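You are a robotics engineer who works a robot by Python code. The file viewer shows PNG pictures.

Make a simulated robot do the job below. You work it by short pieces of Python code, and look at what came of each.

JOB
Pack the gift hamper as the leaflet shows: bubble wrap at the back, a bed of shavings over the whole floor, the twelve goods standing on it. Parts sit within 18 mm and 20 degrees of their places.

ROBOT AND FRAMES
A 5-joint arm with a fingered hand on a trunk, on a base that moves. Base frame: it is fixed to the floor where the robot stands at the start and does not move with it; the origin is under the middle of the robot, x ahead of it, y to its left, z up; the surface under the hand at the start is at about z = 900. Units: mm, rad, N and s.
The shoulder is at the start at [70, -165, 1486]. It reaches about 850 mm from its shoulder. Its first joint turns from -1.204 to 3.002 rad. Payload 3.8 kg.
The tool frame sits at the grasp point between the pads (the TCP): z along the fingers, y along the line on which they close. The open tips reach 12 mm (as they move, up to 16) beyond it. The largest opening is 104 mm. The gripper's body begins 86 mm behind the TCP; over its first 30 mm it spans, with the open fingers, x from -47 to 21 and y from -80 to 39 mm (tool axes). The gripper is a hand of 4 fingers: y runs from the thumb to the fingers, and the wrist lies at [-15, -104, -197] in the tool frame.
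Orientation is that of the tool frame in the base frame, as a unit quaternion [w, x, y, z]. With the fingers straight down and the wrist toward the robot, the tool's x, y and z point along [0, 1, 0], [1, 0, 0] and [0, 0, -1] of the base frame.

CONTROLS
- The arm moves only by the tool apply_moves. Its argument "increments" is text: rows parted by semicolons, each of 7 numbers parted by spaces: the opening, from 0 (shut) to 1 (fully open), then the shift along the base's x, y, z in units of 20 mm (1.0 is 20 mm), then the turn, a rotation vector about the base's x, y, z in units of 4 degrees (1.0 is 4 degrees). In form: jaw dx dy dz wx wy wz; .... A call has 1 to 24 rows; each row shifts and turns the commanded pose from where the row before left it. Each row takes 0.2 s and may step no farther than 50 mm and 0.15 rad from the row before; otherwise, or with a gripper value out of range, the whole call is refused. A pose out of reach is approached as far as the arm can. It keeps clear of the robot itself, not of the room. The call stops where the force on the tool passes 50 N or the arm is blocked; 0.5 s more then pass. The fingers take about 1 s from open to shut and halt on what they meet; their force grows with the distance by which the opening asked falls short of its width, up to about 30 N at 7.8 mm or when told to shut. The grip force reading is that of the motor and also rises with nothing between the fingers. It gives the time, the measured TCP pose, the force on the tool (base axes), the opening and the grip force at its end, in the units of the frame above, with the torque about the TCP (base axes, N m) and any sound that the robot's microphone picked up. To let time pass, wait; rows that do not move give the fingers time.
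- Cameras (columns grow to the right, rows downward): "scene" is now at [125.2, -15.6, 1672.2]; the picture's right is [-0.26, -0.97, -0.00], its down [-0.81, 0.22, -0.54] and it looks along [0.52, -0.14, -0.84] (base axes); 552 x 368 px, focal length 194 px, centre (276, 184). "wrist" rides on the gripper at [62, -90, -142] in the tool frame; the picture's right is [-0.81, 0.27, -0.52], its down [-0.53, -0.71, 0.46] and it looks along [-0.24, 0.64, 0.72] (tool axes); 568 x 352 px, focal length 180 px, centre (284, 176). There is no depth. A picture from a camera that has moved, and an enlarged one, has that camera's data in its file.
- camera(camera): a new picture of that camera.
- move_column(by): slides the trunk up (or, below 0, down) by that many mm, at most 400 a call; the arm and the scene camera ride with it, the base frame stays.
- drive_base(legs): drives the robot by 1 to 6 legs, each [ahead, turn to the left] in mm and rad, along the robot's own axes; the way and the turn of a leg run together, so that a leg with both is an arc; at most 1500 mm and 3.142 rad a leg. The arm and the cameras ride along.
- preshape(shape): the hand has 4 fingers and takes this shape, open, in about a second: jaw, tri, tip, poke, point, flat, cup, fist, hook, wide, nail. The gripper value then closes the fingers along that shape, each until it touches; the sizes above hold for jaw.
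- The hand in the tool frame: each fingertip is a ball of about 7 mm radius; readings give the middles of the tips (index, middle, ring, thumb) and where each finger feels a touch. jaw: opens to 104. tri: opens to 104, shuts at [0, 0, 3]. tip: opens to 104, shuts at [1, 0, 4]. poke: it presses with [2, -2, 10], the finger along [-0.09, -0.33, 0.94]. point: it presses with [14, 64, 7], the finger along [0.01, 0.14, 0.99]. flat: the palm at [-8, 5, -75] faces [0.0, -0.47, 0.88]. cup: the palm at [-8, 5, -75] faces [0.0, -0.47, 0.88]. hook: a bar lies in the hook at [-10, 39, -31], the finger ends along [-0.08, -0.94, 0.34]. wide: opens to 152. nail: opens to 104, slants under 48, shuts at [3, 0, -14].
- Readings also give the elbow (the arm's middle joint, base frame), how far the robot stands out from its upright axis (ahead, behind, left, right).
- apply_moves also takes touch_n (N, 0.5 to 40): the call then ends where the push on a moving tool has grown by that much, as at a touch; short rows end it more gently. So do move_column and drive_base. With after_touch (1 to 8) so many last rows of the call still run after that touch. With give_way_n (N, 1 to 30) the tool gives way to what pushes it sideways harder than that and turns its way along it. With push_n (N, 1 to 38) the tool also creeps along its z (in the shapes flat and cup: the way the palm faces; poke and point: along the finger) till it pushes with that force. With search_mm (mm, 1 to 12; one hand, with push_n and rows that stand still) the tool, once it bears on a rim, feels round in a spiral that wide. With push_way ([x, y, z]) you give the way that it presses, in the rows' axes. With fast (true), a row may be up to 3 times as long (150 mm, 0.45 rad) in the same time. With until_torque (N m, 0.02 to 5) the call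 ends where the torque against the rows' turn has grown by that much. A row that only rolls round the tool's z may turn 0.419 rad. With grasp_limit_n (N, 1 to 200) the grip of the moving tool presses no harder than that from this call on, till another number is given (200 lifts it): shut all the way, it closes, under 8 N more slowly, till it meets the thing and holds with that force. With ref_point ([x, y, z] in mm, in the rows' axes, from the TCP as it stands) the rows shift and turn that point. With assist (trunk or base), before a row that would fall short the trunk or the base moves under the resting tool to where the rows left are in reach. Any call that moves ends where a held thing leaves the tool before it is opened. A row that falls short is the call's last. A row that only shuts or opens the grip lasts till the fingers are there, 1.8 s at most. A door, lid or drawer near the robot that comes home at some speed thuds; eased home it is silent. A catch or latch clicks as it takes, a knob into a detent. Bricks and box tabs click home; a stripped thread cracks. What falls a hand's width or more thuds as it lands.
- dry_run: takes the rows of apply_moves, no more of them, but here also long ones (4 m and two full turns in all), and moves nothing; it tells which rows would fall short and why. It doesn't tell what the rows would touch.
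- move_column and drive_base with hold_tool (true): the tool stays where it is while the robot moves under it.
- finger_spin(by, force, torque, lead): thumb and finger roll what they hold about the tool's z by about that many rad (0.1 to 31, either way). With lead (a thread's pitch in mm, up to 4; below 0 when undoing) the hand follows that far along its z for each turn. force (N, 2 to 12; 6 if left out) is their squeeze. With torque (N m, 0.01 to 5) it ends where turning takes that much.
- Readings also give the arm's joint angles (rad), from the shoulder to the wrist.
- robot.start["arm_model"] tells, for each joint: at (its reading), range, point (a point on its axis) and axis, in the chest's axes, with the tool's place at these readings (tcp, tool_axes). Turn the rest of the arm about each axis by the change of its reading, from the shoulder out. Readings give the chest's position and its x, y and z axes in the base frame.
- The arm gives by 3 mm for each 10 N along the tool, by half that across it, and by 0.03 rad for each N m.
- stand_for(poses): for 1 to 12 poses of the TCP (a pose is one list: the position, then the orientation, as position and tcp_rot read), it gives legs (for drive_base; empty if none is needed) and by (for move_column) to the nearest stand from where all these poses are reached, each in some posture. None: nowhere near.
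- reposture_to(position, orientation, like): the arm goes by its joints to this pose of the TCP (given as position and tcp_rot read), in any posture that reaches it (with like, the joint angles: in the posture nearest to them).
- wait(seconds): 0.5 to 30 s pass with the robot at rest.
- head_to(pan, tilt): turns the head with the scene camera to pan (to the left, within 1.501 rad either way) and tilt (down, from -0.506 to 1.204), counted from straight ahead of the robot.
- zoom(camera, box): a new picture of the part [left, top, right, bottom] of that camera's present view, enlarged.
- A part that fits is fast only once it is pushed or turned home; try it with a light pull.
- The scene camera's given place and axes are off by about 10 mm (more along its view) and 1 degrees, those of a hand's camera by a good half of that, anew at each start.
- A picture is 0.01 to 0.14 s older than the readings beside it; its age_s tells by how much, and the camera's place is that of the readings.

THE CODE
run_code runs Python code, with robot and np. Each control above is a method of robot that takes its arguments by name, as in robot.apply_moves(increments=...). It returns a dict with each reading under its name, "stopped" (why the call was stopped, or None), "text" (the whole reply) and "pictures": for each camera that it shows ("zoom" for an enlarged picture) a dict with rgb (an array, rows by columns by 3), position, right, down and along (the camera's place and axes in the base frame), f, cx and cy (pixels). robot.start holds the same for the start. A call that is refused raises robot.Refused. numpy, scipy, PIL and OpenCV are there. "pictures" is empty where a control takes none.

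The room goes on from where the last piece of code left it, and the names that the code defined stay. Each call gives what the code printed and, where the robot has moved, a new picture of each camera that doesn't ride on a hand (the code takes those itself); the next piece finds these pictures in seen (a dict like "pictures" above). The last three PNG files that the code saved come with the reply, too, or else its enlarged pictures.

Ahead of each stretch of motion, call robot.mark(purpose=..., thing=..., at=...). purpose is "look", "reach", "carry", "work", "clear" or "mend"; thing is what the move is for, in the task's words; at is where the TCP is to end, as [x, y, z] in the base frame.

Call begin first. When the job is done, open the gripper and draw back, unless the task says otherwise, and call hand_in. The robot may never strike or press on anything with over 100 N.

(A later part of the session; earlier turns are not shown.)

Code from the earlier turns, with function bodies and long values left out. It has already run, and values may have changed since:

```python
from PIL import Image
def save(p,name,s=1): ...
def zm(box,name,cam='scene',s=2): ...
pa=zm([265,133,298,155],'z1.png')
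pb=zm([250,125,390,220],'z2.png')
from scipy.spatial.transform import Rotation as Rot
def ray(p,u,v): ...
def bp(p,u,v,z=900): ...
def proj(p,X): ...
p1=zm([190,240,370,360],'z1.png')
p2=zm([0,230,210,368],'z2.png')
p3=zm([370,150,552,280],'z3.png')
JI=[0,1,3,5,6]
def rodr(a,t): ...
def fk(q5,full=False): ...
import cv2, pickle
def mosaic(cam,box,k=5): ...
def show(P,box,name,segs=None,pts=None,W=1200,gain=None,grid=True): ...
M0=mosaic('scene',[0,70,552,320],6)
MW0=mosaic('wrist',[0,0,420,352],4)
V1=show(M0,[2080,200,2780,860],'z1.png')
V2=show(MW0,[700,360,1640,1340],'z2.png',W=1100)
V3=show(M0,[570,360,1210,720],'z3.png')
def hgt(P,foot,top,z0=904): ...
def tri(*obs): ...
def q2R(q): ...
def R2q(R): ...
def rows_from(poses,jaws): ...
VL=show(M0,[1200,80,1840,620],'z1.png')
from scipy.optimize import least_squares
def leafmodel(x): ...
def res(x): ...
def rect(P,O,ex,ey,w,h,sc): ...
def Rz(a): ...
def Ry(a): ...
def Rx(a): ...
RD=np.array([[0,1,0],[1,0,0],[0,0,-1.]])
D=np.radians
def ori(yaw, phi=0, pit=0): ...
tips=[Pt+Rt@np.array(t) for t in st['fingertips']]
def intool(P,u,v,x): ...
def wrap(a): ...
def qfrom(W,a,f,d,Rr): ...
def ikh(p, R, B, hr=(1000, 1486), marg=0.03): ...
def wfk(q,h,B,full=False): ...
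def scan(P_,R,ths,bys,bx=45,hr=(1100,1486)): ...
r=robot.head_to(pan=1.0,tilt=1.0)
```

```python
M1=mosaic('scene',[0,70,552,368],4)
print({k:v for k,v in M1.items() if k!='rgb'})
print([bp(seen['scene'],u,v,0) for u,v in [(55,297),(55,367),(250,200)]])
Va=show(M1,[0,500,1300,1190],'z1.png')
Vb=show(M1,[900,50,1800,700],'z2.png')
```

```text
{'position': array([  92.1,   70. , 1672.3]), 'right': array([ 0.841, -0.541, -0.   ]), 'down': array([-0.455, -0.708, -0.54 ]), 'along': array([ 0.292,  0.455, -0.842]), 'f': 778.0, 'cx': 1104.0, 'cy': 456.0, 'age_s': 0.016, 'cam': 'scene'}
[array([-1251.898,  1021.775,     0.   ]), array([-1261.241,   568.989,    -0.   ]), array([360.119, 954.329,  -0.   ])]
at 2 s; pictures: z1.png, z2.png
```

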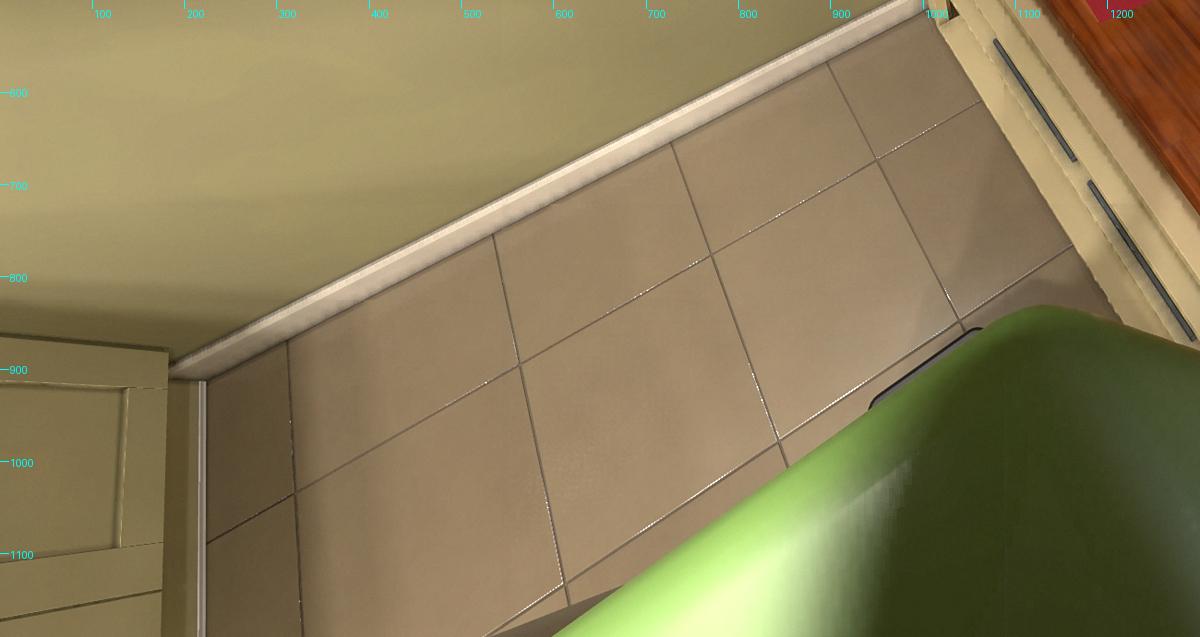

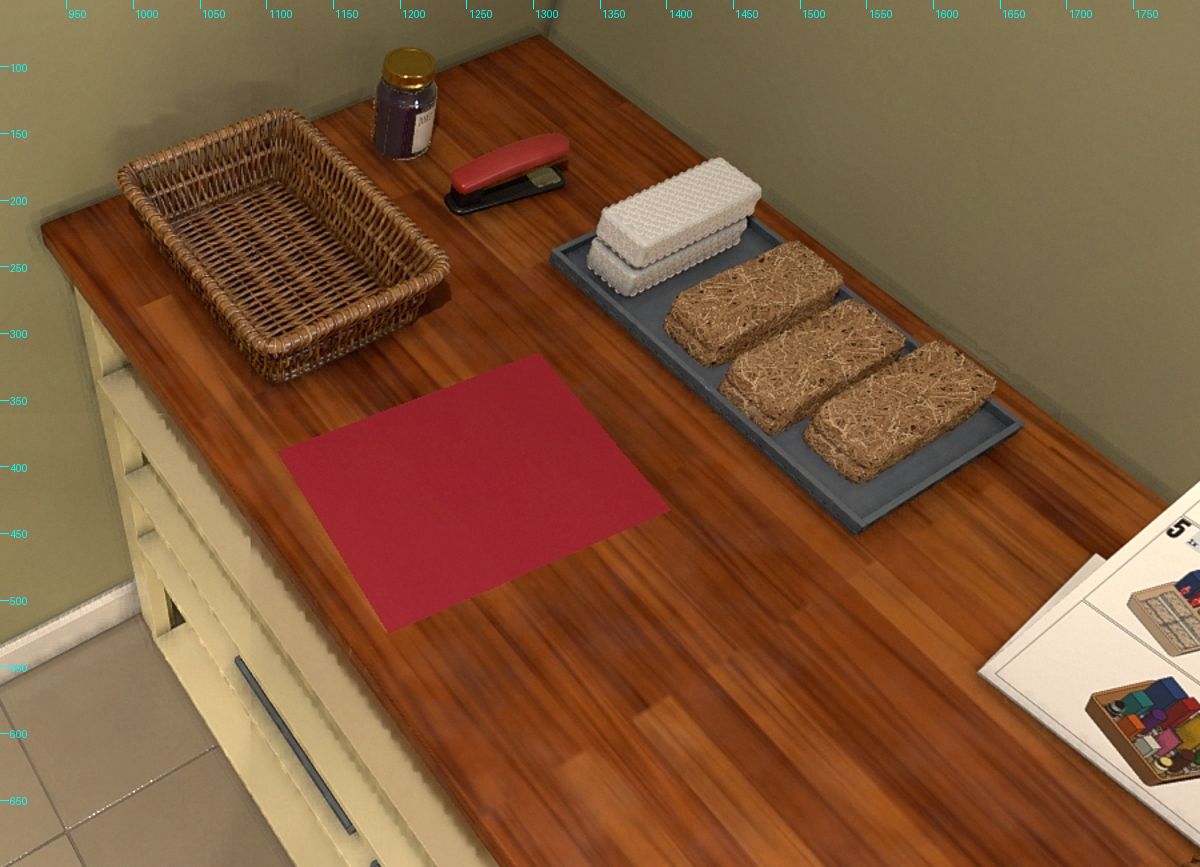

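```python
CAL={'scene':np.zeros(6),'wrist':np.zeros(6)}
def camR(P):
    R=np.array([P['right'],P['down'],P['along']],float).T
    u,s,vt=np.linalg.svd(R); return u@vt
def cal(P,c=None,e=None):
    raw=P.get('raw') or {k:np.array(P[k],float) for k in('position','right','down','along')}
    c=CAL[P['cam']] if c is None else c
    R=camR(raw); pos=raw['position']+R@c[3:]; R=R@Rot.from_rotvec(c[:3]).as_matrix()
    if e is None: e=ADJ.get(P.get('id'))
    if e is not None: R=Rot.from_rotvec(e[:3]).as_matrix()@R; pos=pos+e[3:]
    Q=dict(P); Q.update(raw=raw,position=pos,right=R[:,0],down=R[:,1],along=R[:,2]); return Q
ADJ={}
VIEWS={}
for n,P in (('M0',M0),('M1',M1),('MW0',MW0)): P['id']=n; VIEWS[n]=P
def ortho(P,z=900,sc=1.0,xr=(330,1080),yr=(-1150,1000)):
    O=np.array([xr[1],yr[1],z],float); ex=np.array([0,-1.,0]); ey=np.array([-1.,0,0])
    w=yr[1]-yr[0];h=xr[1]-xr[0]
    U,V=np.meshgrid((np.arange(int(w*sc))+.5)/sc,(np.arange(int(h*sc))+.5)/sc)
    X=(O+U[...,None]*ex+V[...,None]*ey).reshape(-1,3)
    uv=proj(P,X); uv[((X-P['position'])@P['along'])<10]=-100
    uv=uv.reshape(U.shape+(2,)).astype(np.float32)-0.5
    return cv2.remap(P['rgb'],uv[...,0],uv[...,1],cv2.INTER_LINEAR),lambda u,v:O+(u+.5)/sc*ex+(v+.5)/sc*ey
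def woodmask(a):
    a=a.astype(float)+1; r,g,b=a[...,0],a[...,1],a[...,2]
    return ((r/g>1.45)&(g/b>1.1)&(r>20))|((r/g>2.5)&(r>20))
def pmatch(a,b,z=900,rad=30,hw=24,thr=0.75,step=30):
    A,B=cal(VIEWS[a]),cal(VIEWS[b]); ia,to=ortho(A,z); ib,_=ortho(B,z)
    def pre(i):
        g=np.log(cv2.GaussianBlur(i[...,:2].astype(np.float32).mean(2),(0,0),1.2)+5); return g-cv2.GaussianBlur(g,(0,0),8)
    ga,gb=pre(ia),pre(ib); ma=cv2.blur(woodmask(ia).astype(np.float32),(2*hw+1,2*hw+1)); mb=cv2.blur(woodmask(ib).astype(np.float32),(2*hw+1,2*hw+1))
    ev=cv2.cornerMinEigenVal(ga,15); out=[]
    m=hw+rad+1
    for v in range(m,ga.shape[0]-m,step):
        for u in range(m,ga.shape[1]-m,step):
            if ma[v,u]<0.97 or mb[v,u]<0.6: continue
            t=ga[v-hw:v+hw+1,u-hw:u+hw+1]; s=gb[v-hw-rad:v+hw+rad+1,u-hw-rad:u+hw+rad+1]
            c=cv2.matchTemplate(s,t,cv2.TM_CCOEFF_NORMED); _,mx,_,(i,j)=cv2.minMaxLoc(c)
            if mx<thr or i in(0,2*rad) or j in(0,2*rad): continue
            cx_=2*mx-c[j,i-1]-c[j,i+1]; cy_=2*mx-c[j-1,i]-c[j+1,i]
            if min(cx_,cy_)<0.004: continue
            du=i-rad+(c[j,i+1]-c[j,i-1])/(2*cx_); dv=j-rad+(c[j+1,i]-c[j-1,i])/(2*cy_)
            out.append((a,proj(A,to(u,v)),b,proj(B,to(u+du,v+dv)),(u,v,du,dv,mx)))
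    return out
PM=pmatch('M0','M1')+pmatch('M0','MW0',rad=40)
for m in PM[::4]: print(m[0],m[2],np.round(m[4],1))
Image.fromarray(np.vstack([np.clip(ortho(cal(P),sc=0.6)[0]*g,0,255).astype(np.uint8) for P,g in ((M0,1.5),(M1,1.5),(MW0,1.))])).save('z1.png')
```

```text
M0 M1 [55.  55.  16.3 -6.   0.9]
M0 M1 [235.   55.   11.4  -9.    1. ]
M0 M1 [835.   85.    4.8 -17.7   1. ]
M0 M1 [235.  115.   22.5  -9.2   0.9]
M0 M1 [ 85.  145.   15.1  -7.3   1. ]
M0 M1 [265.  145.   12.6  -9.7   0.9]
M0 M1 [115.  175.   13.8  -8.3   0.9]
M0 M1 [115.  205.   16.5  -8.9   0.8]
M0 M1 [175.  235.   17.9  -9.1   0.9]
M0 M1 [295.  265.    9.9 -11.2   1. ]
M0 M1 [895.  265.    6.8 -17.8   1. ]
M0 M1 [805.  295.    5.2 -17.1   1. ]
M0 M1 [355.  325.    9.2 -12.    1. ]
M0 M1 [475.  325.    7.9 -13.3   1. ]
M0 M1 [805.  325.    4.9 -16.9   1. ]
M0 M1 [355.  355.    9.4 -12.2   1. ]
M0 M1 [475.  355.    7.8 -13.4   1. ]
M0 M1 [655.  355.    5.8 -15.3   1. ]
M0 M1 [775.  355.    5.1 -16.5   1. ]
M0 M1 [415.  385.    8.9 -13.    1. ]
M0 M1 [535.  385.    6.9 -14.2   1. ]
M0 M1 [655.  385.    5.9 -15.3   1. ]
M0 M1 [805.  385.    5.1 -16.9   1. ]
M0 M1 [415.  415.    8.9 -13.2   1. ]
M0 M1 [685.  415.    5.8 -15.7   1. ]
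M0 M1 [985.  415.    4.9 -18.4   1. ]
M0 M1 [445.  445.    8.4 -13.6   1. ]
M0 M1 [715.  445.    5.4 -16.    1. ]
M0 M1 [835.  445.    5.3 -17.    1. ]
M0 M1 [655.  475.    5.8 -15.7   1. ]
M0 M1 [445.  505.    8.5 -13.9   1. ]
M0 M1 [805.  505.    5.  -16.8   1. ]
M0 M1 [1075.   505.     4.8  -18.9    1. ]
M0 M1 [475.  535.    3.9 -11.8   0.8]
M0 M1 [805.  535.    5.2 -16.8   1. ]
M0 M1 [445.  565.    8.7 -14.3   1. ]
M0 M1 [745.  565.    5.7 -16.3   1. ]
M0 M1 [1015.   565.     5.3  -18.2    1. ]
M0 M1 [415.  595.    9.1 -14.4   1. ]
M0 M1 [805.  595.    5.2 -16.9   1. ]
M0 M1 [1075.   595.     5.1  -18.4    0.9]
M0 M1 [625.  625.    6.7 -16.2   0.9]
M0 M1 [865.  625.    5.  -17.2   1. ]
M0 M1 [145.  655.   -4.2 -13.9   0.8]
M0 M1 [385.  655.    9.6 -14.8   1. ]
M0 M1 [655.  655.    6.6 -16.3   1. ]
M0 M1 [775.  655.    5.3 -16.7   1. ]
M0 M1 [895.  655.    5.1 -17.3   1. ]
M0 M1 [175.  685.   14.2 -14.    1. ]
M0 M1 [655.  685.    6.7 -16.3   1. ]
M0 M1 [775.  685.    5.4 -16.9   1. ]
M0 M1 [895.  685.    5.4 -17.3   1. ]
M0 M1 [1135.   685.     5.9  -18.6    1. ]
M0 MW0 [1355.   665.    -3.9  -18.2    0.9]
M0 MW0 [1535.   665.     5.5  -17.2    1. ]
at 2 s; pictures: z1.png
```

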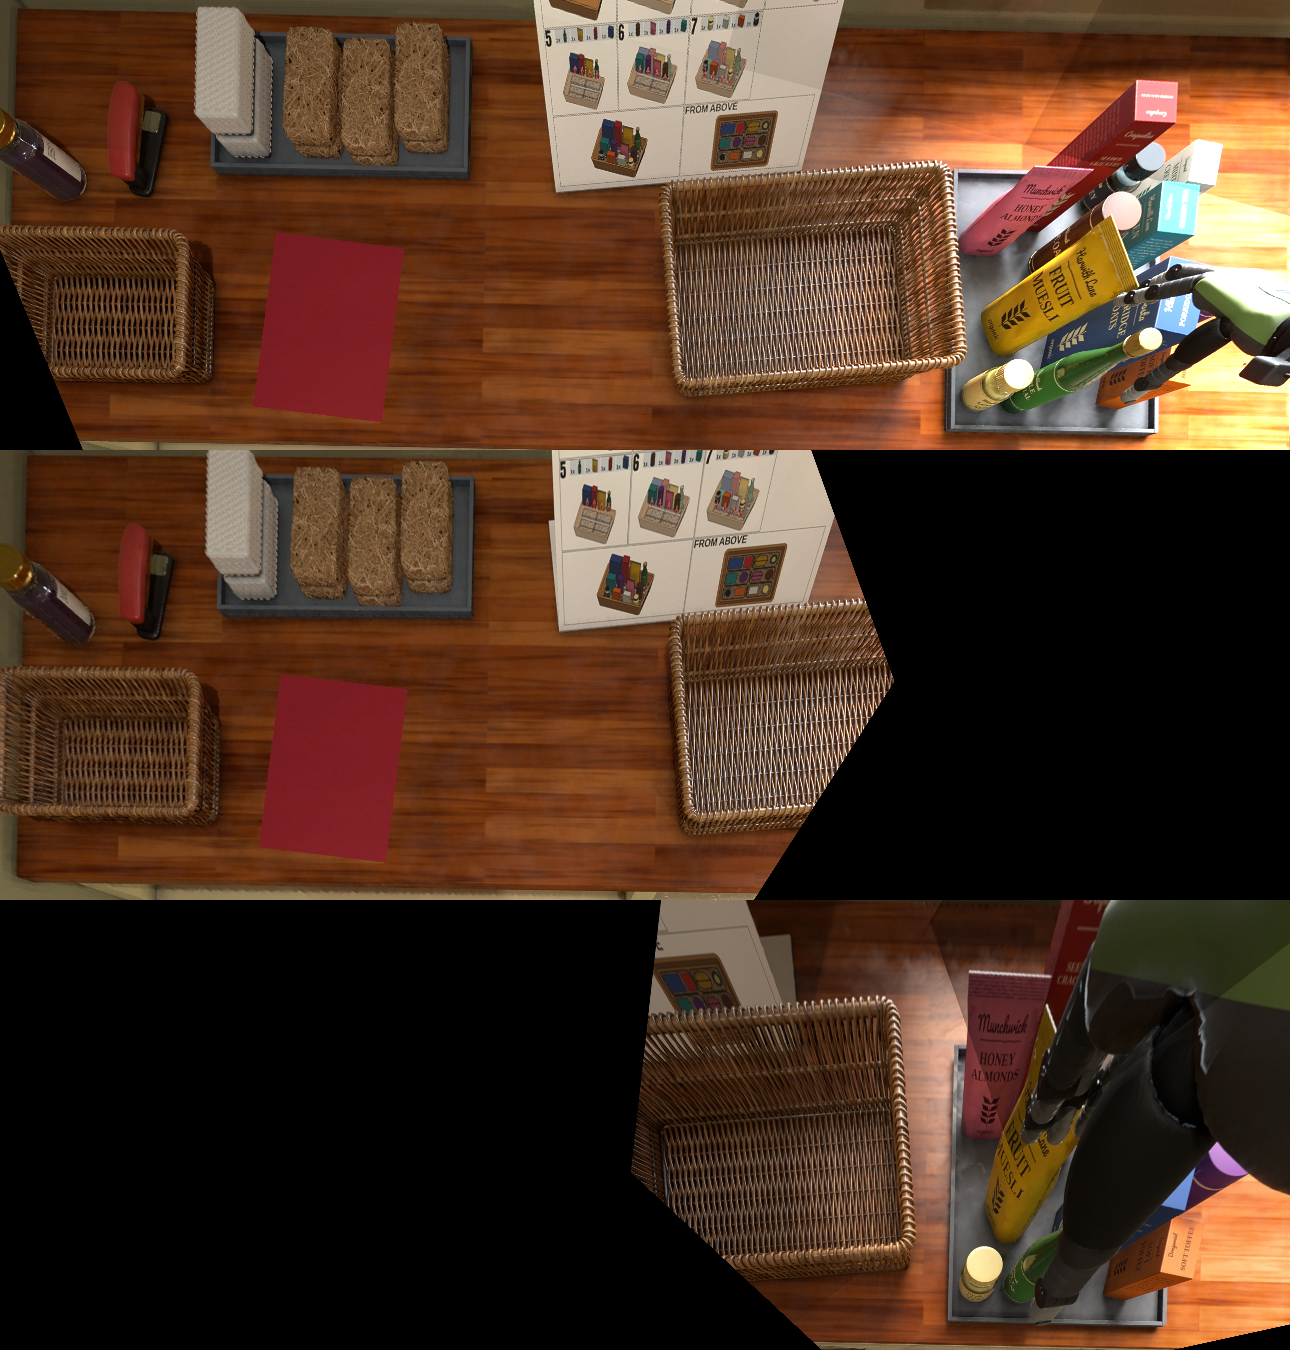

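```python
V1['id']='M0';V3['id']='M0';V2['id']='MW0';VL['id']='M0'
Vh=show(M0,[2420,400,2900,720],'tmp.png')
PTS=[[(V1,(415,1055)),(V2,(38,750))],[(V1,(1103,892)),(V2,(765,1100))],[(V1,(334,92)),(V2,(748,60))],[(V1,(389,164)),(V2,(735,102))],[(V1,(438,78)),(V2,(820,122))],
 [(V1,(197,304)),(V2,(527,75))],[(V1,(361,281)),(V2,(655,178))],[(V1,(486,364)),(V2,(636,205))],[(V1,(521,826)),(V2,(293,606))],[(V1,(1077,726)),(V2,(836,948))],[(V1,(836,853)),(V2,(611,893))],[(V1,(832,598)),(V2,(782,690))]]
KN=[(Vh,(135,305),tips[0],2.0),(Vh,(495,672),tips[3],2.0),(V2,(555,360),tips[0],2.0),(V2,(400,888),tips[3],2.0)]
ZC=[900.]
def ba(sig_pos=1.0,sig_rot=0.0012,verbose=True):
    ids=list(VIEWS)
    groups={}
    for a,ua,b,ub,_ in PM: groups.setdefault((a,b),[]).append(np.r_[ua,ub])
    groups={k:np.array(v) for k,v in groups.items()}
    def rays(P,uv):
        d=P['along']+np.outer((uv[:,0]-P['cx'])/P['f'],P['right'])+np.outer((uv[:,1]-P['cy'])/P['f'],P['down']); return d
    def res(x,parts=False):
        C={'scene':x[:6],'wrist':x[6:12]}; zc=x[12]; E={n:x[13+6*i:19+6*i] for i,n in enumerate(ids)}
        VV={n:cal(VIEWS[n],C[VIEWS[n]['cam']],E[n]) for n in ids}
        def cv(P):
            Q=dict(VV[P['id']]); Q.update(f=P['f'],cx=P['cx'],cy=P['cy']); return Q
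        r=[];rp={}
        for (a,b),g in groups.items():
            A,B=VV[a],VV[b]; da,db=rays(A,g[:,:2]),rays(B,g[:,2:])
            e=(A['position']+da*((zc-A['position'][2])/da[:,2])[:,None]-B['position']-db*((zc-B['position'][2])/db[:,2])[:,None])[:,:2]
            rp[(a,b)]=(len(g),np.round(np.median(np.linalg.norm(e,axis=1)),2)); r.append(e.ravel()/0.7)
        r2=[]
        for ob in PTS:
            X,_=tri(*[(cv(P),uv) for P,uv in ob])
            for P,uv in ob:
                o,d=ray(cv(P),*uv); r2.append((X-o-d*((X-o)@d))/0.5)
        r3=[]
        for P,uv,X,s in KN:
            o,d=ray(cv(P),*uv); r3.append((X-o-d*((X-o)@d))/s)
        pri=[x[:3]/0.015,x[3:6]/[7,7,12],x[6:9]/0.009,x[9:12]/[4,4,7],[(zc-900)/4]]+[E[n]/([sig_rot]*3+[sig_pos]*3) for n in ids]
        if parts: return rp,np.linalg.norm(r2,axis=1)*0.5,np.array(r3)*np.array([k[3] for k in KN])[:,None]
        e=np.concatenate(r+r2+r3); e=np.sign(e)*np.sqrt(4*np.log1p(e**2/4))
        return np.concatenate([e]+pri)
    x0=np.r_[CAL['scene'],CAL['wrist'],ZC[0],np.concatenate([ADJ.get(n,np.zeros(6)) for n in ids])]
    sc=np.r_[([.001]*3+[1]*3)*2,1,([.001]*3+[1]*3)*len(ids)]
    s=least_squares(res,x0,x_scale=sc,max_nfev=40); x=s.x
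    CAL['scene']=x[:6];CAL['wrist']=x[6:12];ZC[0]=x[12]
    for i,n in enumerate(ids): ADJ[n]=x[13+6*i:19+6*i]
    if verbose:
        sd=np.sqrt(np.diag(np.linalg.inv(s.jac.T@s.jac)))
        print('scene',x[:3]*1e3,x[3:6],'+-',sd[:3]*1e3,sd[3:6]);print('wrist',x[6:9]*1e3,x[9:12],'+-',sd[6:9]*1e3,sd[9:12]);print('zc',x[12],sd[12])
        for n in ids: print(n,(ADJ[n][:3]*1e3).round(1),ADJ[n][3:].round(1))
        a,b,c=res(x,True); print(a);print(b.round(1));print(c.round(1))
ba()
PM=pmatch('M0','M1',ZC[0],rad=8)+pmatch('M0','MW0',ZC[0],rad=8,hw=16,thr=0.7,step=16)
ba()
for ob in PTS: print(tri(*[(cal(P),uv) for P,uv in ob]))
```

```text
scene [10.942  4.398  1.359] [-12.746  -7.671  -8.797] +- [1.485 1.763 2.275] [1.204 1.73  2.104]
wrist [-1.342 -8.582  3.967] [ 3.219 -1.002  0.992] +- [3.115 3.732 3.007] [1.65  1.652 2.333]
zc 901.0052162462179 2.651153853360243
M0 [-0.4 -0.7 -0.3] [ 0.6 -0.2  0.3]
M1 [-0.5  0.5  0.2] [-0.5 -0.3 -0.2]
MW0 [0.1 0.1 0. ] [ 0.1 -0.1  0.1]
{('M0', 'M1'): (211, np.float64(0.27)), ('M0', 'MW0'): (6, np.float64(1.47))}
[0.7 0.7 0.6 0.6 0.4 0.4 0.4 0.4 0.3 0.3 0.2 0.2 0.2 0.2 0.1 0.1 0.4 0.4 0.1 0.1 0.2 0.2 2.7 2.7]
[[-1.2 -1.4  0.9]
 [ 1.1 -0.4  0.9]
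 [-1.1  0.2 -1.2]
 [ 3.3 -0.9  1. ]]
scene [9.312 4.992 1.082] [-12.68   -7.723  -8.089] +- [1.114 1.582 2.151] [1.199 1.528 1.862]
wrist [-3.618 -2.854 -2.831] [ 1.74  -1.531  0.626] +- [1.671 1.812 2.237] [1.46  1.486 2.297]
zc 901.1776795379438 2.5199595071145424
M0 [-1.4 -0.8 -0.1] [ 0.8 -0.1  0.4]
M1 [-0.3  1.5  0.1] [-0.5 -0.5 -0.3]
MW0 [-0.   0.1  0. ] [ 0.1 -0.   0.1]
{('M0', 'M1'): (240, np.float64(0.19)), ('M0', 'MW0'): (93, np.float64(0.87))}
[0.6 0.6 0.1 0.1 0.2 0.2 0.6 0.6 0.  0.  0.2 0.2 0.5 0.5 0.2 0.2 0.3 0.3 0.1 0.1 0.  0.  3.7 3.7]
[[-0.7 -1.1  0.8]
 [ 1.6  0.   0.6]
 [-1.1 -0.2 -1. ]
 [ 3.5 -1.1  1.1]]
(array([ 376.655, -580.727,  917.323]), [0.6, 0.6])
(array([ 370.637, -935.339,  910.684]), [0.1, 0.1])
(array([ 770.372, -692.004, 1095.709]), [0.2, 0.2])
(array([ 718.38 , -688.38 , 1096.515]), [0.6, 0.6])
(array([ 765.58 , -743.269, 1097.258]), [0.0, 0.0])
(array([ 698.381, -599.582, 1051.431]), [0.2, 0.2])
(array([ 691.51 , -679.574, 1053.491]), [0.5, 0.5])
(array([ 594.439, -655.141, 1097.025]), [0.2, 0.2])
(array([ 434.121, -624.978,  994.173]), [0.3, 0.3])
(array([ 414.42 , -877.752, 1001.004]), [0.1, 0.1])
(array([ 420.798, -833.382,  909.335]), [0.0, 0.0])
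(array([ 520.662, -863.494,  972.342]), [3.7, 3.7])
at 2 s; pictures: tmp.png
```

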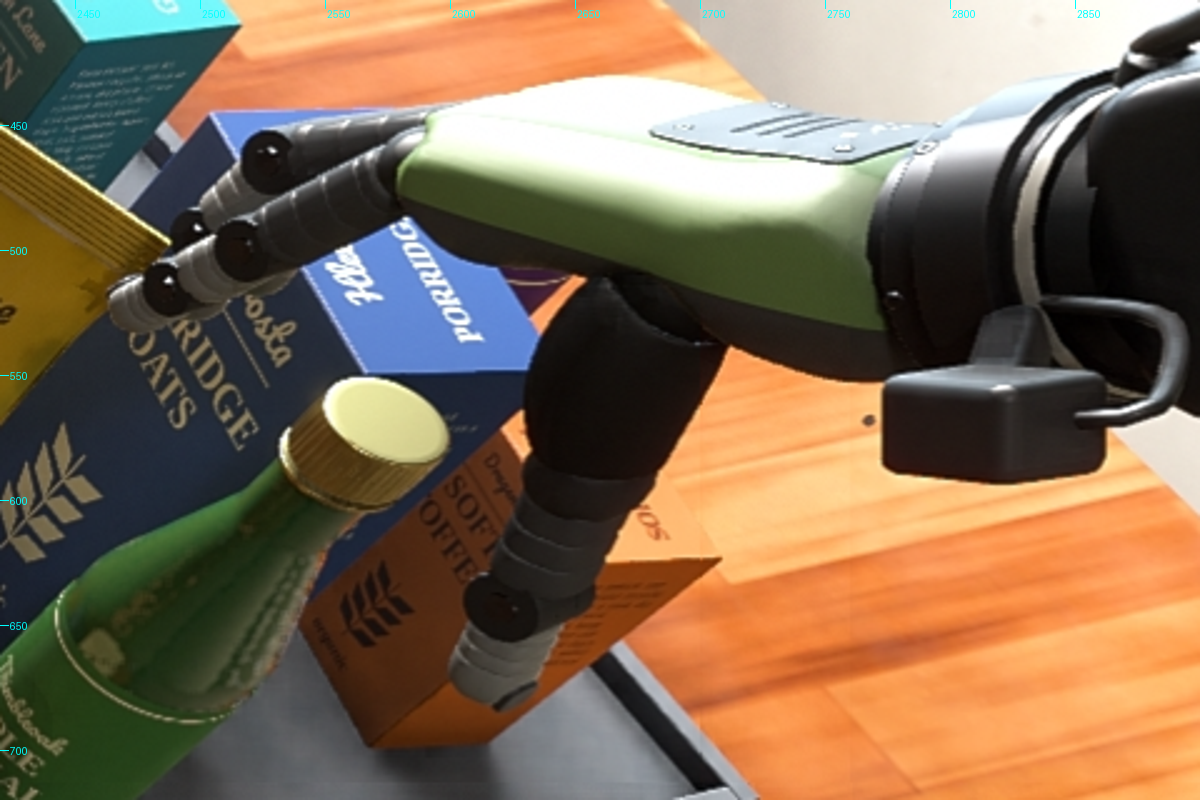

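```python
PTS=PTS[:-1]
PM=pmatch('M0','M1',ZC[0],rad=8)+pmatch('M0','MW0',ZC[0],rad=8,hw=16,thr=0.8,step=16)
ba()
for P in (p1,p2,p3,pb,pa): P['cam']='scene';P['id']='M0'
c1,c2,c3=cal(p1),cal(p2),cal(p3)
print('edge',[bp(c1,u/2,v/2,900) for u,v in [(0,165),(640,0)]],[bp(c2,u/2,v/2,900) for u,v in [(0,452),(1100,182)]],[bp(c3,u/2,v/2,900) for u,v in [(0,420),(808,212)]])
print('cab',[bp(c1,u/2,v/2,0) for u,v in [(0,355),(510,220),(1100,60)]])
for z in (100,200): print('base',[bp(c1,u/2,v/2,z) for u,v in [(395,343),(582,288),(742,385),(297,522)]])
Vb['id']='M1'
print('handle',tri((cal(p2),(808/2,348/2)),(cal(Vb),(237,658))),tri((cal(p2),(1077/2,280/2)),(cal(Vb),(353,832))))
C3=cal(V3)
print('bubble',hgt(C3,(340,552),(228,455)))
for z in (975,): print([bp(C3,u,v,z) for u,v in [(140,187),(292,163),(228,455),(48,478)]])
for pts in ([(468,175),(625,155),(595,440),(400,465)],[(672,162),(830,140),(828,428),(630,455)],[(860,95),(1018,72),(1022,345),(840,368)]):
    print([bp(C3,u,v,948) for u,v in pts])
Vk0=show(cal(M0),[1540,380,2290,900],'z1.png'); Vk1=show(cal(MW0),[0,0,1060,800],'z2.png')
```

```text
scene [9.408 5.189 0.968] [-12.925  -7.746  -7.968] +- [1.12  1.581 2.152] [1.199 1.532 1.864]
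wrist [-3.759 -2.457 -2.892] [ 1.916 -1.432  1.214] +- [1.671 1.822 2.249] [1.456 1.484 2.291]
zc 900.4157334108066 2.5145508034770265
M0 [-1.3 -0.8 -0.1] [ 0.7 -0.   0.5]
M1 [-0.4  1.4  0.1] [-0.4 -0.4 -0.4]
MW0 [-0.   0.1  0. ] [ 0.1 -0.1  0.1]
{('M0', 'M1'): (233, np.float64(0.17)), ('M0', 'MW0'): (77, np.float64(0.66))}
[0.6 0.6 0.1 0.1 0.2 0.2 0.6 0.6 0.  0.  0.2 0.2 0.5 0.5 0.2 0.2 0.2 0.2 0.1 0.1 0.1 0.1]
[[-0.8 -1.1  0.7]
 [ 1.4 -0.   0.6]
 [-1.1  0.  -1.1]
 [ 3.2 -0.9  1. ]]
edge [array([350.985, 267.797, 900.   ]), array([ 345.206, -142.794,  900.   ])] [array([365.671, 881.981, 900.   ]), array([347.426, 196.934, 900.   ])] [array([ 339.796, -421.153,  900.   ]), array([  328.774, -1172.603,   900.   ])]
cab [array([380.904, 585.937,   0.   ]), array([363.284, -51.537,   0.   ]), array([ 344.778, -891.418,    0.   ])]
base [array([259.109, 112.162, 100.   ]), array([ 256.491, -111.936,  100.   ]), array([ 115.256, -259.097,  100.   ]), array([122.875, 247.858, 100.   ])]
base [array([251.042, 104.844, 200.   ]), array([ 248.589, -105.103,  200.   ]), array([ 116.273, -242.972,  200.   ]), array([123.41 , 231.971, 200.   ])]
handle (array([392.113, 638.853, 414.784]), [0.3, 0.3]) (array([388.657, 360.831, 396.892]), [2.4, 2.4])
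bubble (array([841.909, 557.778, 904.   ]), np.float64(973.5909395925173), np.float64(0.5889565753989502))
[array([1010.383,  620.059,  975.   ]), array([1008.885,  557.944,  975.   ]), array([840.134, 557.125, 975.   ]), array([846.261, 624.5  , 975.   ])]
[array([1013.3  ,  500.322,  948.   ]), array([1008.16 ,  431.826,  948.   ]), array([835.754, 431.066, 948.   ]), array([842.893, 508.428, 948.   ])]
[array([997.84 , 410.571, 948.   ]), array([993.792, 340.65 , 948.   ]), array([817.025, 336.633, 948.   ]), array([823.565, 416.253, 948.   ])]
[array([1021.044,  327.817,  948.   ]), array([1017.79 ,  255.491,  948.   ]), array([842.84 , 256.656, 948.   ]), array([849.855, 332.593, 948.   ])]
at 2 s; pictures: z1.png, z2.png
```

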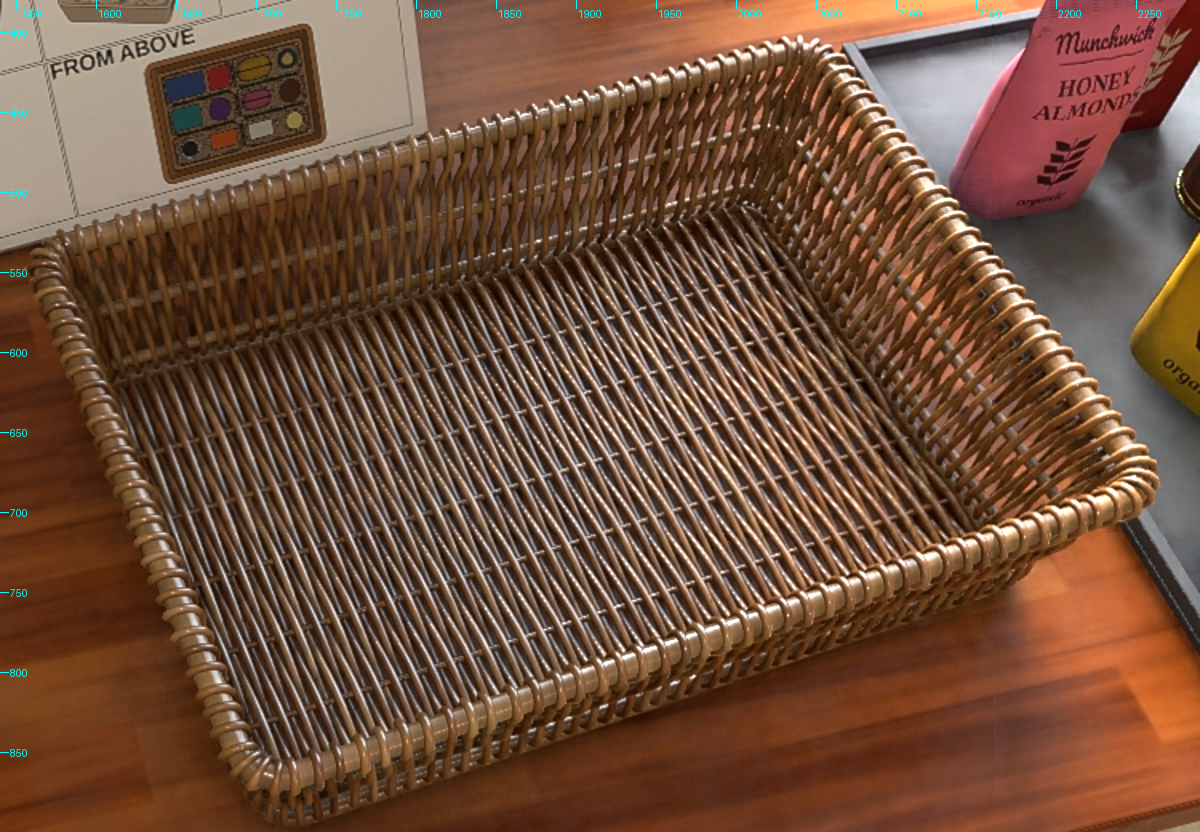

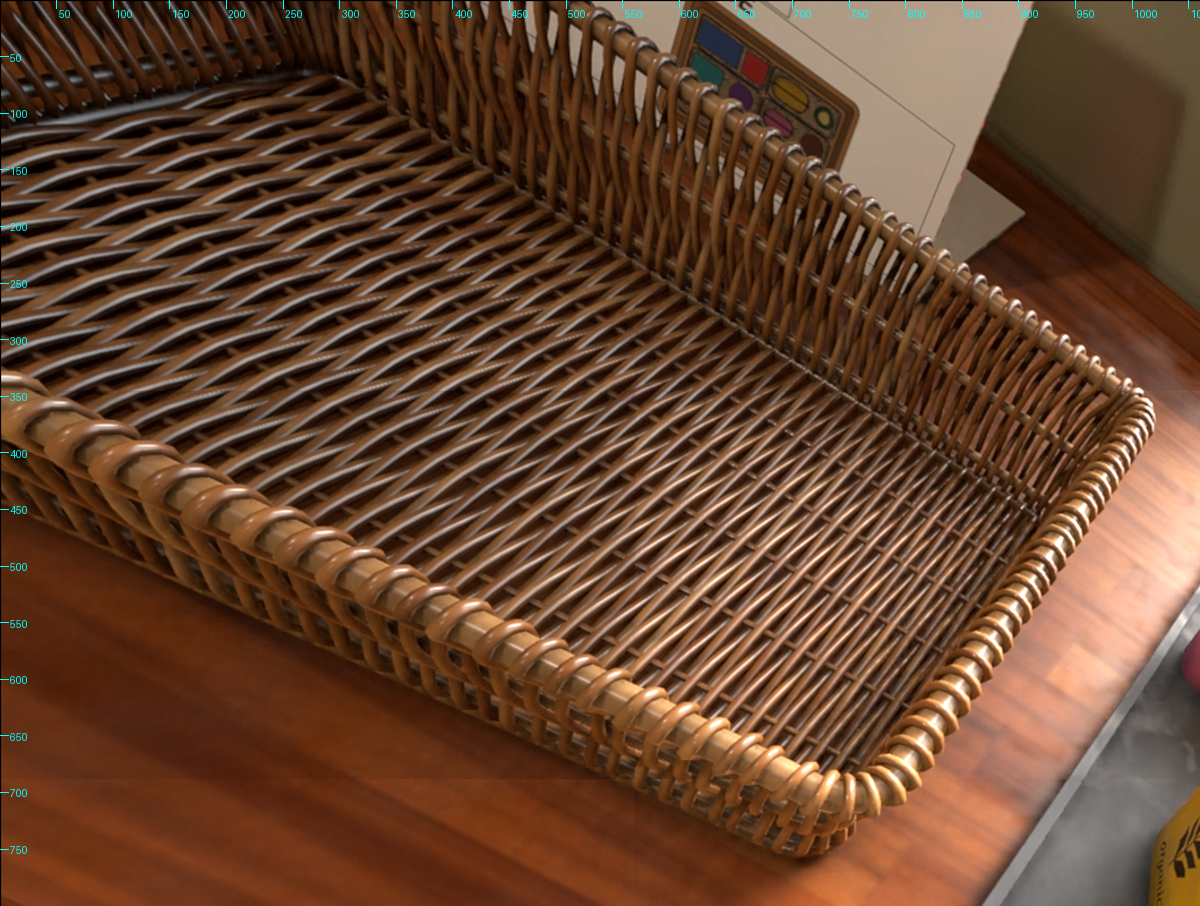

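```python
def linedist(P,uv,A,B):
    o,d=ray(P,*uv); n=np.cross(d,B-A); n/=np.linalg.norm(n); return (A-o)@n
def rectc(cx,cy,yaw,hx,hy,z):
    return [np.array([cx,cy,z])+Rz(yaw)@[sx*hx,sy*hy,0] for sx,sy in((1,1),(1,-1),(-1,-1),(-1,1))]
# edges: 0 back,1 right,2 front,3 left
rim=[(Vk0,0,(130,228)),(Vk0,0,(430,147)),(Vk0,0,(750,58)),(Vk0,1,(858,100)),(Vk0,1,(1005,285)),(Vk0,1,(1110,420)),(Vk0,2,(1060,520)),(Vk0,2,(700,640)),(Vk0,2,(350,760)),(Vk0,3,(222,700)),(Vk0,3,(135,495)),(Vk0,3,(62,310)),
 (Vk1,0,(620,42)),(Vk1,0,(850,200)),(Vk1,0,(1100,373)),(Vk1,1,(1110,465)),(Vk1,1,(1020,610)),(Vk1,1,(925,745)),(Vk1,2,(745,760)),(Vk1,2,(400,592)),(Vk1,2,(60,418))]
flo=[(Vk0,0,(150,378)),(Vk0,0,(440,292)),(Vk0,0,(730,208)),(Vk0,1,(800,265)),(Vk0,1,(975,520)),(Vk1,0,(380,105)),(Vk1,0,(700,300)),(Vk1,0,(1020,508)),(Vk1,3,(30,127)),(Vk1,3,(280,77))]
def resb(x):
    R_=rectc(*x[:3],*x[3:6]); F=rectc(*x[:3],*x[6:9])
    return [linedist(cal(P),uv,R_[k],R_[(k+1)%4]) for P,k,uv in rim]+[linedist(cal(P),uv,F[k],F[(k+1)%4]) for P,k,uv in flo]
s=least_squares(resb,[580,-320,0.07,145,205,1000,118,180,905]); print(s.x,np.degrees(s.x[2]),s.fun.round(1)); BK=s.x
```

```text
[ 581.219 -314.27     0.083  146.885  211.91  1000.138  124.067  189.073  909.309] 4.729615546300771 [-0.1 -0.3  0.7 -0.8  0.5  0.6  0.1 -0.4  0.4  0.2  0.9 -0.7 -1.  -0.   0.7 -1.5  1.2 -0.2  1.6  0.5 -2.3 -1.1  0.1  0.4  1.1 -0.6 -0.1  2.3 -1.4
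  0.2 -0.9]
at 2 s; pictures: none, as the robot has not moved
```

```python
BC=np.array([BK[0],BK[1],0]); BY=np.degrees(BK[2])
def bk(u,v,z): return BC+Rz(D(BY))@[u,v,0]+[0,0,z]
for phi in (24,28):
  print('phi',phi)
  for th in (70,75,80,85):
    s=''
    for by in range(320,501,20):
        for q,h in ikh([915,590,962],ori(89,phi),(66,by,D(th)),(1100,1486)):
            if q[0]<0: s+=' %d:h%d(%.2f,%.2f,%.2f)'%(by,h,*q[1:4])
    print(' ',th,s)
for v in (89+11,-89+11):
    print(v); scan(bk(80,v,930),ori(BY,26),range(0,61,10),range(100,401,50),bx=0)
```

```text
phi 24
  70  360:h1113(2.04,0.64,0.81) 380:h1146(1.98,0.70,0.75) 400:h1169(1.93,0.73,0.72) 420:h1188(1.88,0.75,0.71) 440:h1205(1.83,0.75,0.71) 460:h1218(1.78,0.74,0.71) 480:h1230(1.74,0.73,0.73) 500:h1240(1.70,0.71,0.75)
  75  320:h1105(2.02,0.52,0.86) 340:h1148(1.94,0.62,0.77) 360:h1175(1.89,0.66,0.73) 380:h1196(1.84,0.69,0.71) 400:h1213(1.79,0.70,0.70) 420:h1228(1.74,0.70,0.70) 440:h1241(1.70,0.69,0.71) 460:h1252(1.66,0.67,0.73) 480:h1260(1.62,0.64,0.76) 500:h1267(1.59,0.61,0.79)
  80  320:h1166(1.86,0.56,0.78) 340:h1192(1.81,0.60,0.74) 360:h1212(1.75,0.62,0.72) 380:h1229(1.71,0.63,0.71) 400:h1244(1.66,0.62,0.72) 420:h1256(1.62,0.61,0.73) 440:h1266(1.58,0.59,0.75) 460:h1274(1.54,0.56,0.78) 480:h1280(1.51,0.53,0.82) 500:h1283(1.48,0.48,0.86)
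  85  320:h1198(1.74,0.50,0.78) 340:h1220(1.68,0.53,0.76) 360:h1237(1.64,0.53,0.75) 380:h1252(1.59,0.53,0.76) 400:h1263(1.55,0.51,0.77) 420:h1273(1.51,0.49,0.80) 440:h1280(1.48,0.46,0.83) 460:h1284(1.45,0.42,0.87) 480:h1285(1.42,0.37,0.91) 500:h1283(1.40,0.31,0.97)
phi 28
  70  340:h1131(2.05,0.75,0.64) 360:h1157(1.99,0.80,0.59) 380:h1178(1.94,0.83,0.57) 400:h1197(1.88,0.85,0.56) 420:h1214(1.83,0.85,0.55) 440:h1228(1.79,0.85,0.56) 460:h1241(1.74,0.84,0.57) 480:h1253(1.70,0.82,0.59) 500:h1263(1.66,0.80,0.61)
  75  320:h1162(1.96,0.72,0.61) 340:h1185(1.90,0.76,0.58) 360:h1205(1.85,0.79,0.56) 380:h1222(1.79,0.80,0.55) 400:h1238(1.74,0.80,0.55) 420:h1252(1.70,0.79,0.56) 440:h1264(1.65,0.78,0.57) 460:h1275(1.61,0.76,0.59) 480:h1285(1.57,0.73,0.62) 500:h1292(1.53,0.69,0.66)
  80  320:h1203(1.82,0.70,0.58) 340:h1223(1.76,0.72,0.56) 360:h1240(1.71,0.73,0.56) 380:h1256(1.66,0.73,0.56) 400:h1269(1.62,0.72,0.57) 420:h1281(1.57,0.70,0.59) 440:h1292(1.53,0.67,0.62) 460:h1301(1.49,0.64,0.65) 480:h1307(1.46,0.61,0.68) 500:h1312(1.43,0.56,0.73)
  85  320:h1234(1.69,0.64,0.59) 340:h1251(1.64,0.64,0.59) 360:h1267(1.59,0.64,0.59) 380:h1280(1.54,0.63,0.61) 400:h1292(1.50,0.60,0.63) 420:h1302(1.46,0.58,0.65) 440:h1310(1.43,0.54,0.69) 460:h1316(1.39,0.50,0.73) 480:h1319(1.37,0.45,0.78) 500:h1319(1.34,0.39,0.83)
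100
 th 0  150:h1272(0.6,0.3,1.4,-1.3,-0.3) 200:h1455(0.6,0.3,0.7,-0.6,-0.3)
 th 10  100:h1330(0.4,0.4,1.5,-1.2,-0.1) 150:h1449(0.4,0.4,1.0,-0.8,-0.1)
 th 20  100:h1446(0.2,0.6,1.2,-0.9,0.2)
 th 40  300:h1361(-1.1,1.5,1.0,-0.1,1.7) 350:h1332(-1.1,1.4,0.8,0.1,1.7) 400:h1276(-1.1,1.4,0.5,0.4,1.7)
 th 50  200:h1417(-1.1,1.3,1.1,-0.3,1.7) 250:h1415(-1.0,1.2,0.9,-0.2,1.6) 300:h1393(-1.0,1.2,0.7,0.0,1.6) 350:h1347(-1.0,1.2,0.5,0.3,1.6) 400:h1245(-1.0,1.3,0.2,0.6,1.7)
 th 60  250:h1454(-0.8,1.0,0.5,0.1,1.4) 300:h1402(-0.8,1.0,0.3,0.3,1.5) 350:h1312(-0.9,1.1,0.1,0.6,1.6)
-78
 th 40  150:h1331(-1.1,1.5,0.8,0.0,1.8) 200:h1285(-1.1,1.5,0.6,0.3,1.8)
 th 50  100:h1385(-1.0,1.3,0.8,-0.0,1.7) 150:h1350(-1.0,1.3,0.6,0.2,1.7) 200:h1276(-1.1,1.3,0.3,0.5,1.7)
 th 60  100:h1405(-0.9,1.0,0.5,0.2,1.6) 150:h1337(-1.0,1.1,0.2,0.4,1.6) 200:h1114(2.0,1.9,0.4,-1.1,-1.3) 200:h1168(2.1,2.0,0.2,-1.0,-1.4)
at 2 s; pictures: none, as the robot has not moved
```

```python
ST={}
def upd(r,pr=True):
    if 'position' in r:
        ST.update(r); ax=np.array(r['chest axes']); c=r['chest position']
        ST['B']=(c[0],c[1],float(np.arctan2(ax[0][1],ax[0][0]))); ST['h']=c[2]; ST['q']=np.array(r['joint angles'])[JI]
        ST['p']=np.array(r['position']); ST['R']=q2R(r['tcp_rot'])
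    if pr:
        pm,Rm=wfk(ST['q'],ST['h'],ST['B'])
        print('t',r.get('time_s'),'stop',r.get('stopped'),'p',ST['p'],'ypp',ypp(ST['R']),'F',r.get('force'),'gap',r.get('finger_gap'),r.get('finger_force'),'B',np.round([*ST['B'][:2],np.degrees(ST['B'][2])],1),'h',ST['h'],'q',ST['q'],'fkerr',(ST['p']-pm).round(1))
        std=('time_s','position','tcp_rot','force','torque','finger_gap','finger_force','shape','fingertips','joint angles','elbow','trunk travel','robot x','stands out','chest','head pan')
        for l in r['text'].split('\n'):
            if l.strip() and not l.startswith(std): print('   >',l)
    return r
def ypp(R):
    a=Rot.from_matrix(R@RD.T).as_euler('ZXY',degrees=True); return np.round([a[0],-a[1],-a[2]],1)
robot.mark(purpose='reach',thing='bubble wrap',at=[915,590,962])
r=upd(robot.drive_base(legs=[[0,float(D(80.3))],[380,0]])); print(r['text'])
```

```text
t 7.5 stop None p [ 768.3  678.8 1129.2] ypp [80.1  0.1 -0.2] F [-1.0, 0.1, 0.0] gap 103.3 0.1 B [ 65.  385.2  80.3] h 1486.1 q [-0.927  1.756  1.086  0.483  1.756] fkerr [-0.1  0.5 -1.5]
time_s: 7.5
position: [768.3, 678.8, 1129.2]
tcp_rot: [0.001, 0.086, 0.996, -0.002]
force: [-1.0, 0.1, 0.0]
torque: [-0.07, 0.04, 0.0]
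finger_gap: 103.3
finger_force: 0.1
shape: jaw
fingertips: [[6.6, 57.6, 3.3], [-10.9, 59.1, 3.9], [-27.6, 60.0, -0.1], [0.0, -59.1, 1.4]]
joint angles: [-0.927, 1.756, 0.0, 1.086, 0.0, 0.483, 1.756]
elbow: [582.1, 433.5, 1499.3]
trunk travel left (down, up): [-938.0, 2.0]
robot x, y, heading: [61.2, 385.4, 1.407]
stands out: [487.0, 272.0, 309.0, 708.0]
chest position: [65.0, 385.2, 1486.1]
chest axes: [[0.1686, 0.9857, -0.0027], [-0.9857, 0.1686, 0.0003], [0.0008, 0.0026, 1.0]]
head pan, tilt: [1.0, 1.0]
at 8 s; pictures: scene
```

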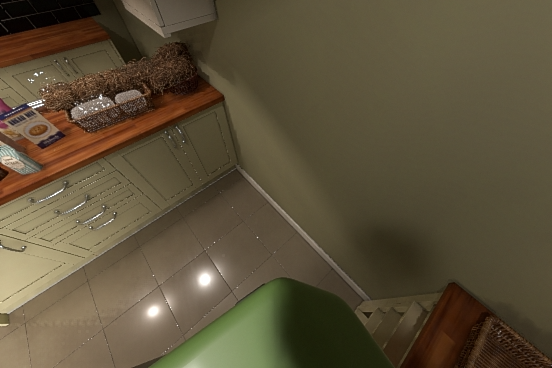

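```python
robot.mark(purpose='look',thing='packing tray',at=[768,679,1129])
r=upd(robot.head_to(pan=-1.0,tilt=0.75))
Wn=robot.camera(camera='wrist')['pictures']['wrist']; save(Wn,'w.png',2)
```

```text
t 9.9 stop None p [ 767.8  674.3 1130.4] ypp [80.2  0.1  0.1] F [0.1, 0.0, 0.6] gap 103.3 0.1 B [ 65.7 382.5  80.3] h 1485.9 q [-0.925  1.756  1.087  0.482  1.756] fkerr [-1.2 -2.1 -0.7]
at 10 s; pictures: scene, w.png
```

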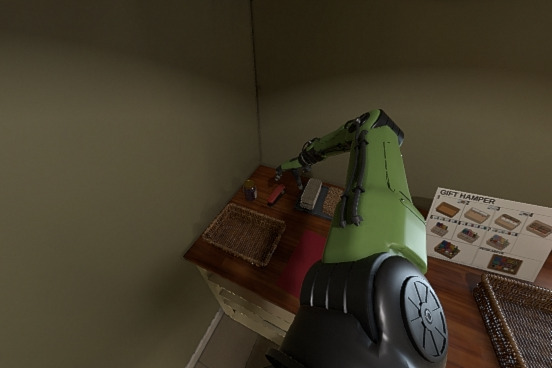

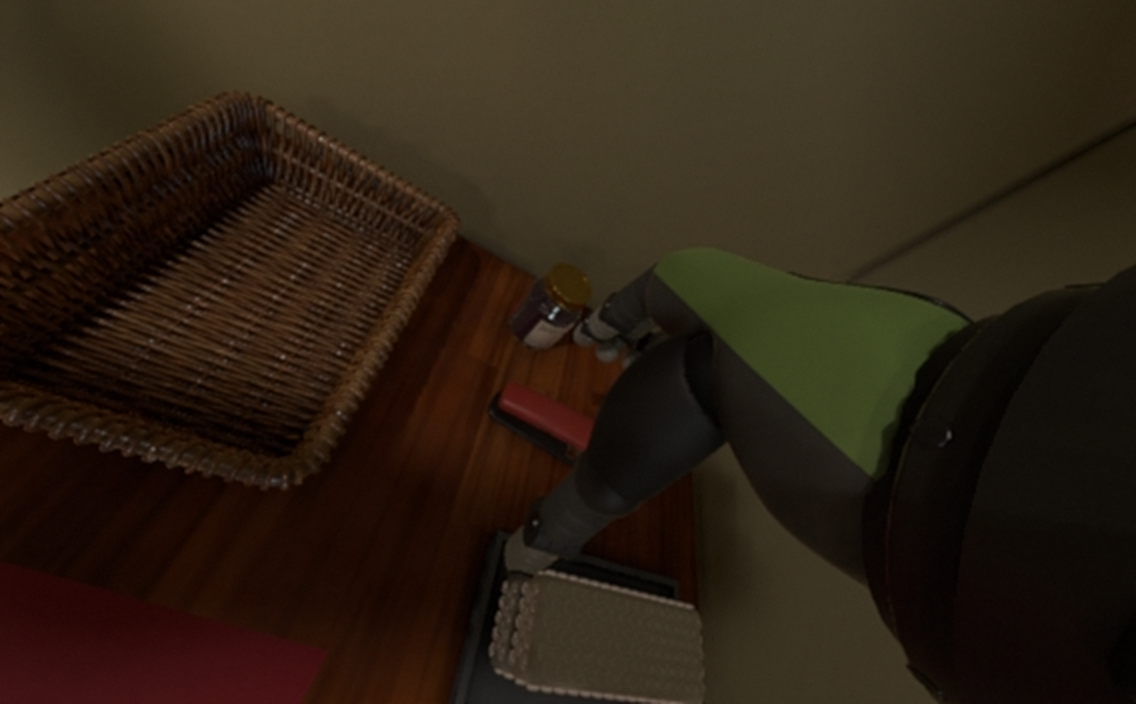

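```python
print(r['text'])
def addview(n,cam,box,k):
    P=mosaic(cam,box,k); P['id']=n; VIEWS[n]=P; return P
M2=addview('M2','scene',[170,140,552,368],5); MW2=addview('MW2','wrist',[0,100,380,352],3)
PM+=pmatch('M1','M2',ZC[0],rad=12,thr=0.8,step=20)+pmatch('M1','MW2',ZC[0],rad=12,thr=0.8,step=20)+pmatch('M0','M2',ZC[0],rad=12,thr=0.8,step=20)
ba()
def boxsegs(c,size,yaw,z0=None):
    c=np.array(c,float); R=Rz(D(yaw)); sx,sy,sz=np.array(size)/2
    K=lambda a,b,g:c+R@[a*sx,b*sy,g*sz]
    ring=[(1,1),(1,-1),(-1,-1),(-1,1),(1,1)]
    return [[K(a,b,g) for a,b in ring] for g in(1,-1)]+[[K(a,b,-1),K(a,b,1)] for a,b in ring[:4]]
sg=boxsegs([926,591,956.5],(172,69,35),-1)
Va=show(cal(M2),[480,60,900,420],'z1.png',segs=sg,W=1000); Vb=show(cal(MW2),[640,450,1140,756],'z2.png',segs=sg); Vc=show(cal(M1),[1300,140,1680,470],'z3.png',segs=sg)
```

```text
time_s: 9.9
position: [767.8, 674.3, 1130.4]
tcp_rot: [0.001, 0.085, 0.996, 0.001]
force: [0.1, 0.0, 0.6]
torque: [-0.01, -0.03, 0.02]
finger_gap: 103.3
finger_force: 0.1
shape: jaw
fingertips: [[6.6, 57.6, 3.3], [-10.9, 59.1, 3.9], [-27.6, 60.0, -0.1], [0.0, -59.1, 1.4]]
joint angles: [-0.925, 1.756, 0.0, 1.087, 0.0, 0.482, 1.756]
elbow: [582.1, 433.5, 1499.3]
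trunk travel left (down, up): [-938.0, 2.0]
robot x, y, heading: [61.1, 385.2, 1.407]
stands out: [484.0, 272.0, 309.0, 708.0]
chest position: [65.7, 382.5, 1485.9]
chest axes: [[0.1686, 0.9857, -0.0001], [-0.9857, 0.1686, 0.0003], [0.0004, 0.0, 1.0]]
head pan, tilt: [-1.0, 0.752]
scene [10.687  4.816  3.574] [-13.418  -9.74  -10.182] +- [0.82  1.134 1.215] [0.951 1.139 1.443]
wrist [-3.807 -1.527  0.427] [ 1.031 -1.159  0.978] +- [1.347 1.438 1.343] [1.228 1.371 2.009]
zc 900.0390815311288 2.0993351089413768
M0 [-0.3 -0.2 -0.2] [0.2 0.5 0.3]
M1 [-0.1 -0.1  0.1] [-0.   0.2 -0.2]
MW0 [-0.2 -0.   0.1] [ 0.6 -0.4  0.5]
M2 [0.3 0.3 0.2] [ 0.1 -0.3  0. ]
MW2 [-0.   0.3 -0.2] [-0.5 -0.4 -0.4]
{('M0', 'M1'): (233, np.float64(0.16)), ('M0', 'MW0'): (77, np.float64(0.68)), ('M1', 'M2'): (162, np.float64(0.35)), ('M1', 'MW2'): (38, np.float64(0.52)), ('M0', 'M2'): (138, np.float64(0.41))}
[0.6 0.6 0.1 0.1 0.3 0.3 0.5 0.5 0.1 0.1 0.3 0.3 0.4 0.4 0.  0.  0.3 0.3 0.  0.  0.  0. ]
[[-1.  -1.   0.5]
 [ 1.5  0.   0.6]
 [-1.1  0.  -1.1]
 [ 3.3 -1.2  1.1]]
at 10 s; pictures: z1.png, z2.png, z3.png
```

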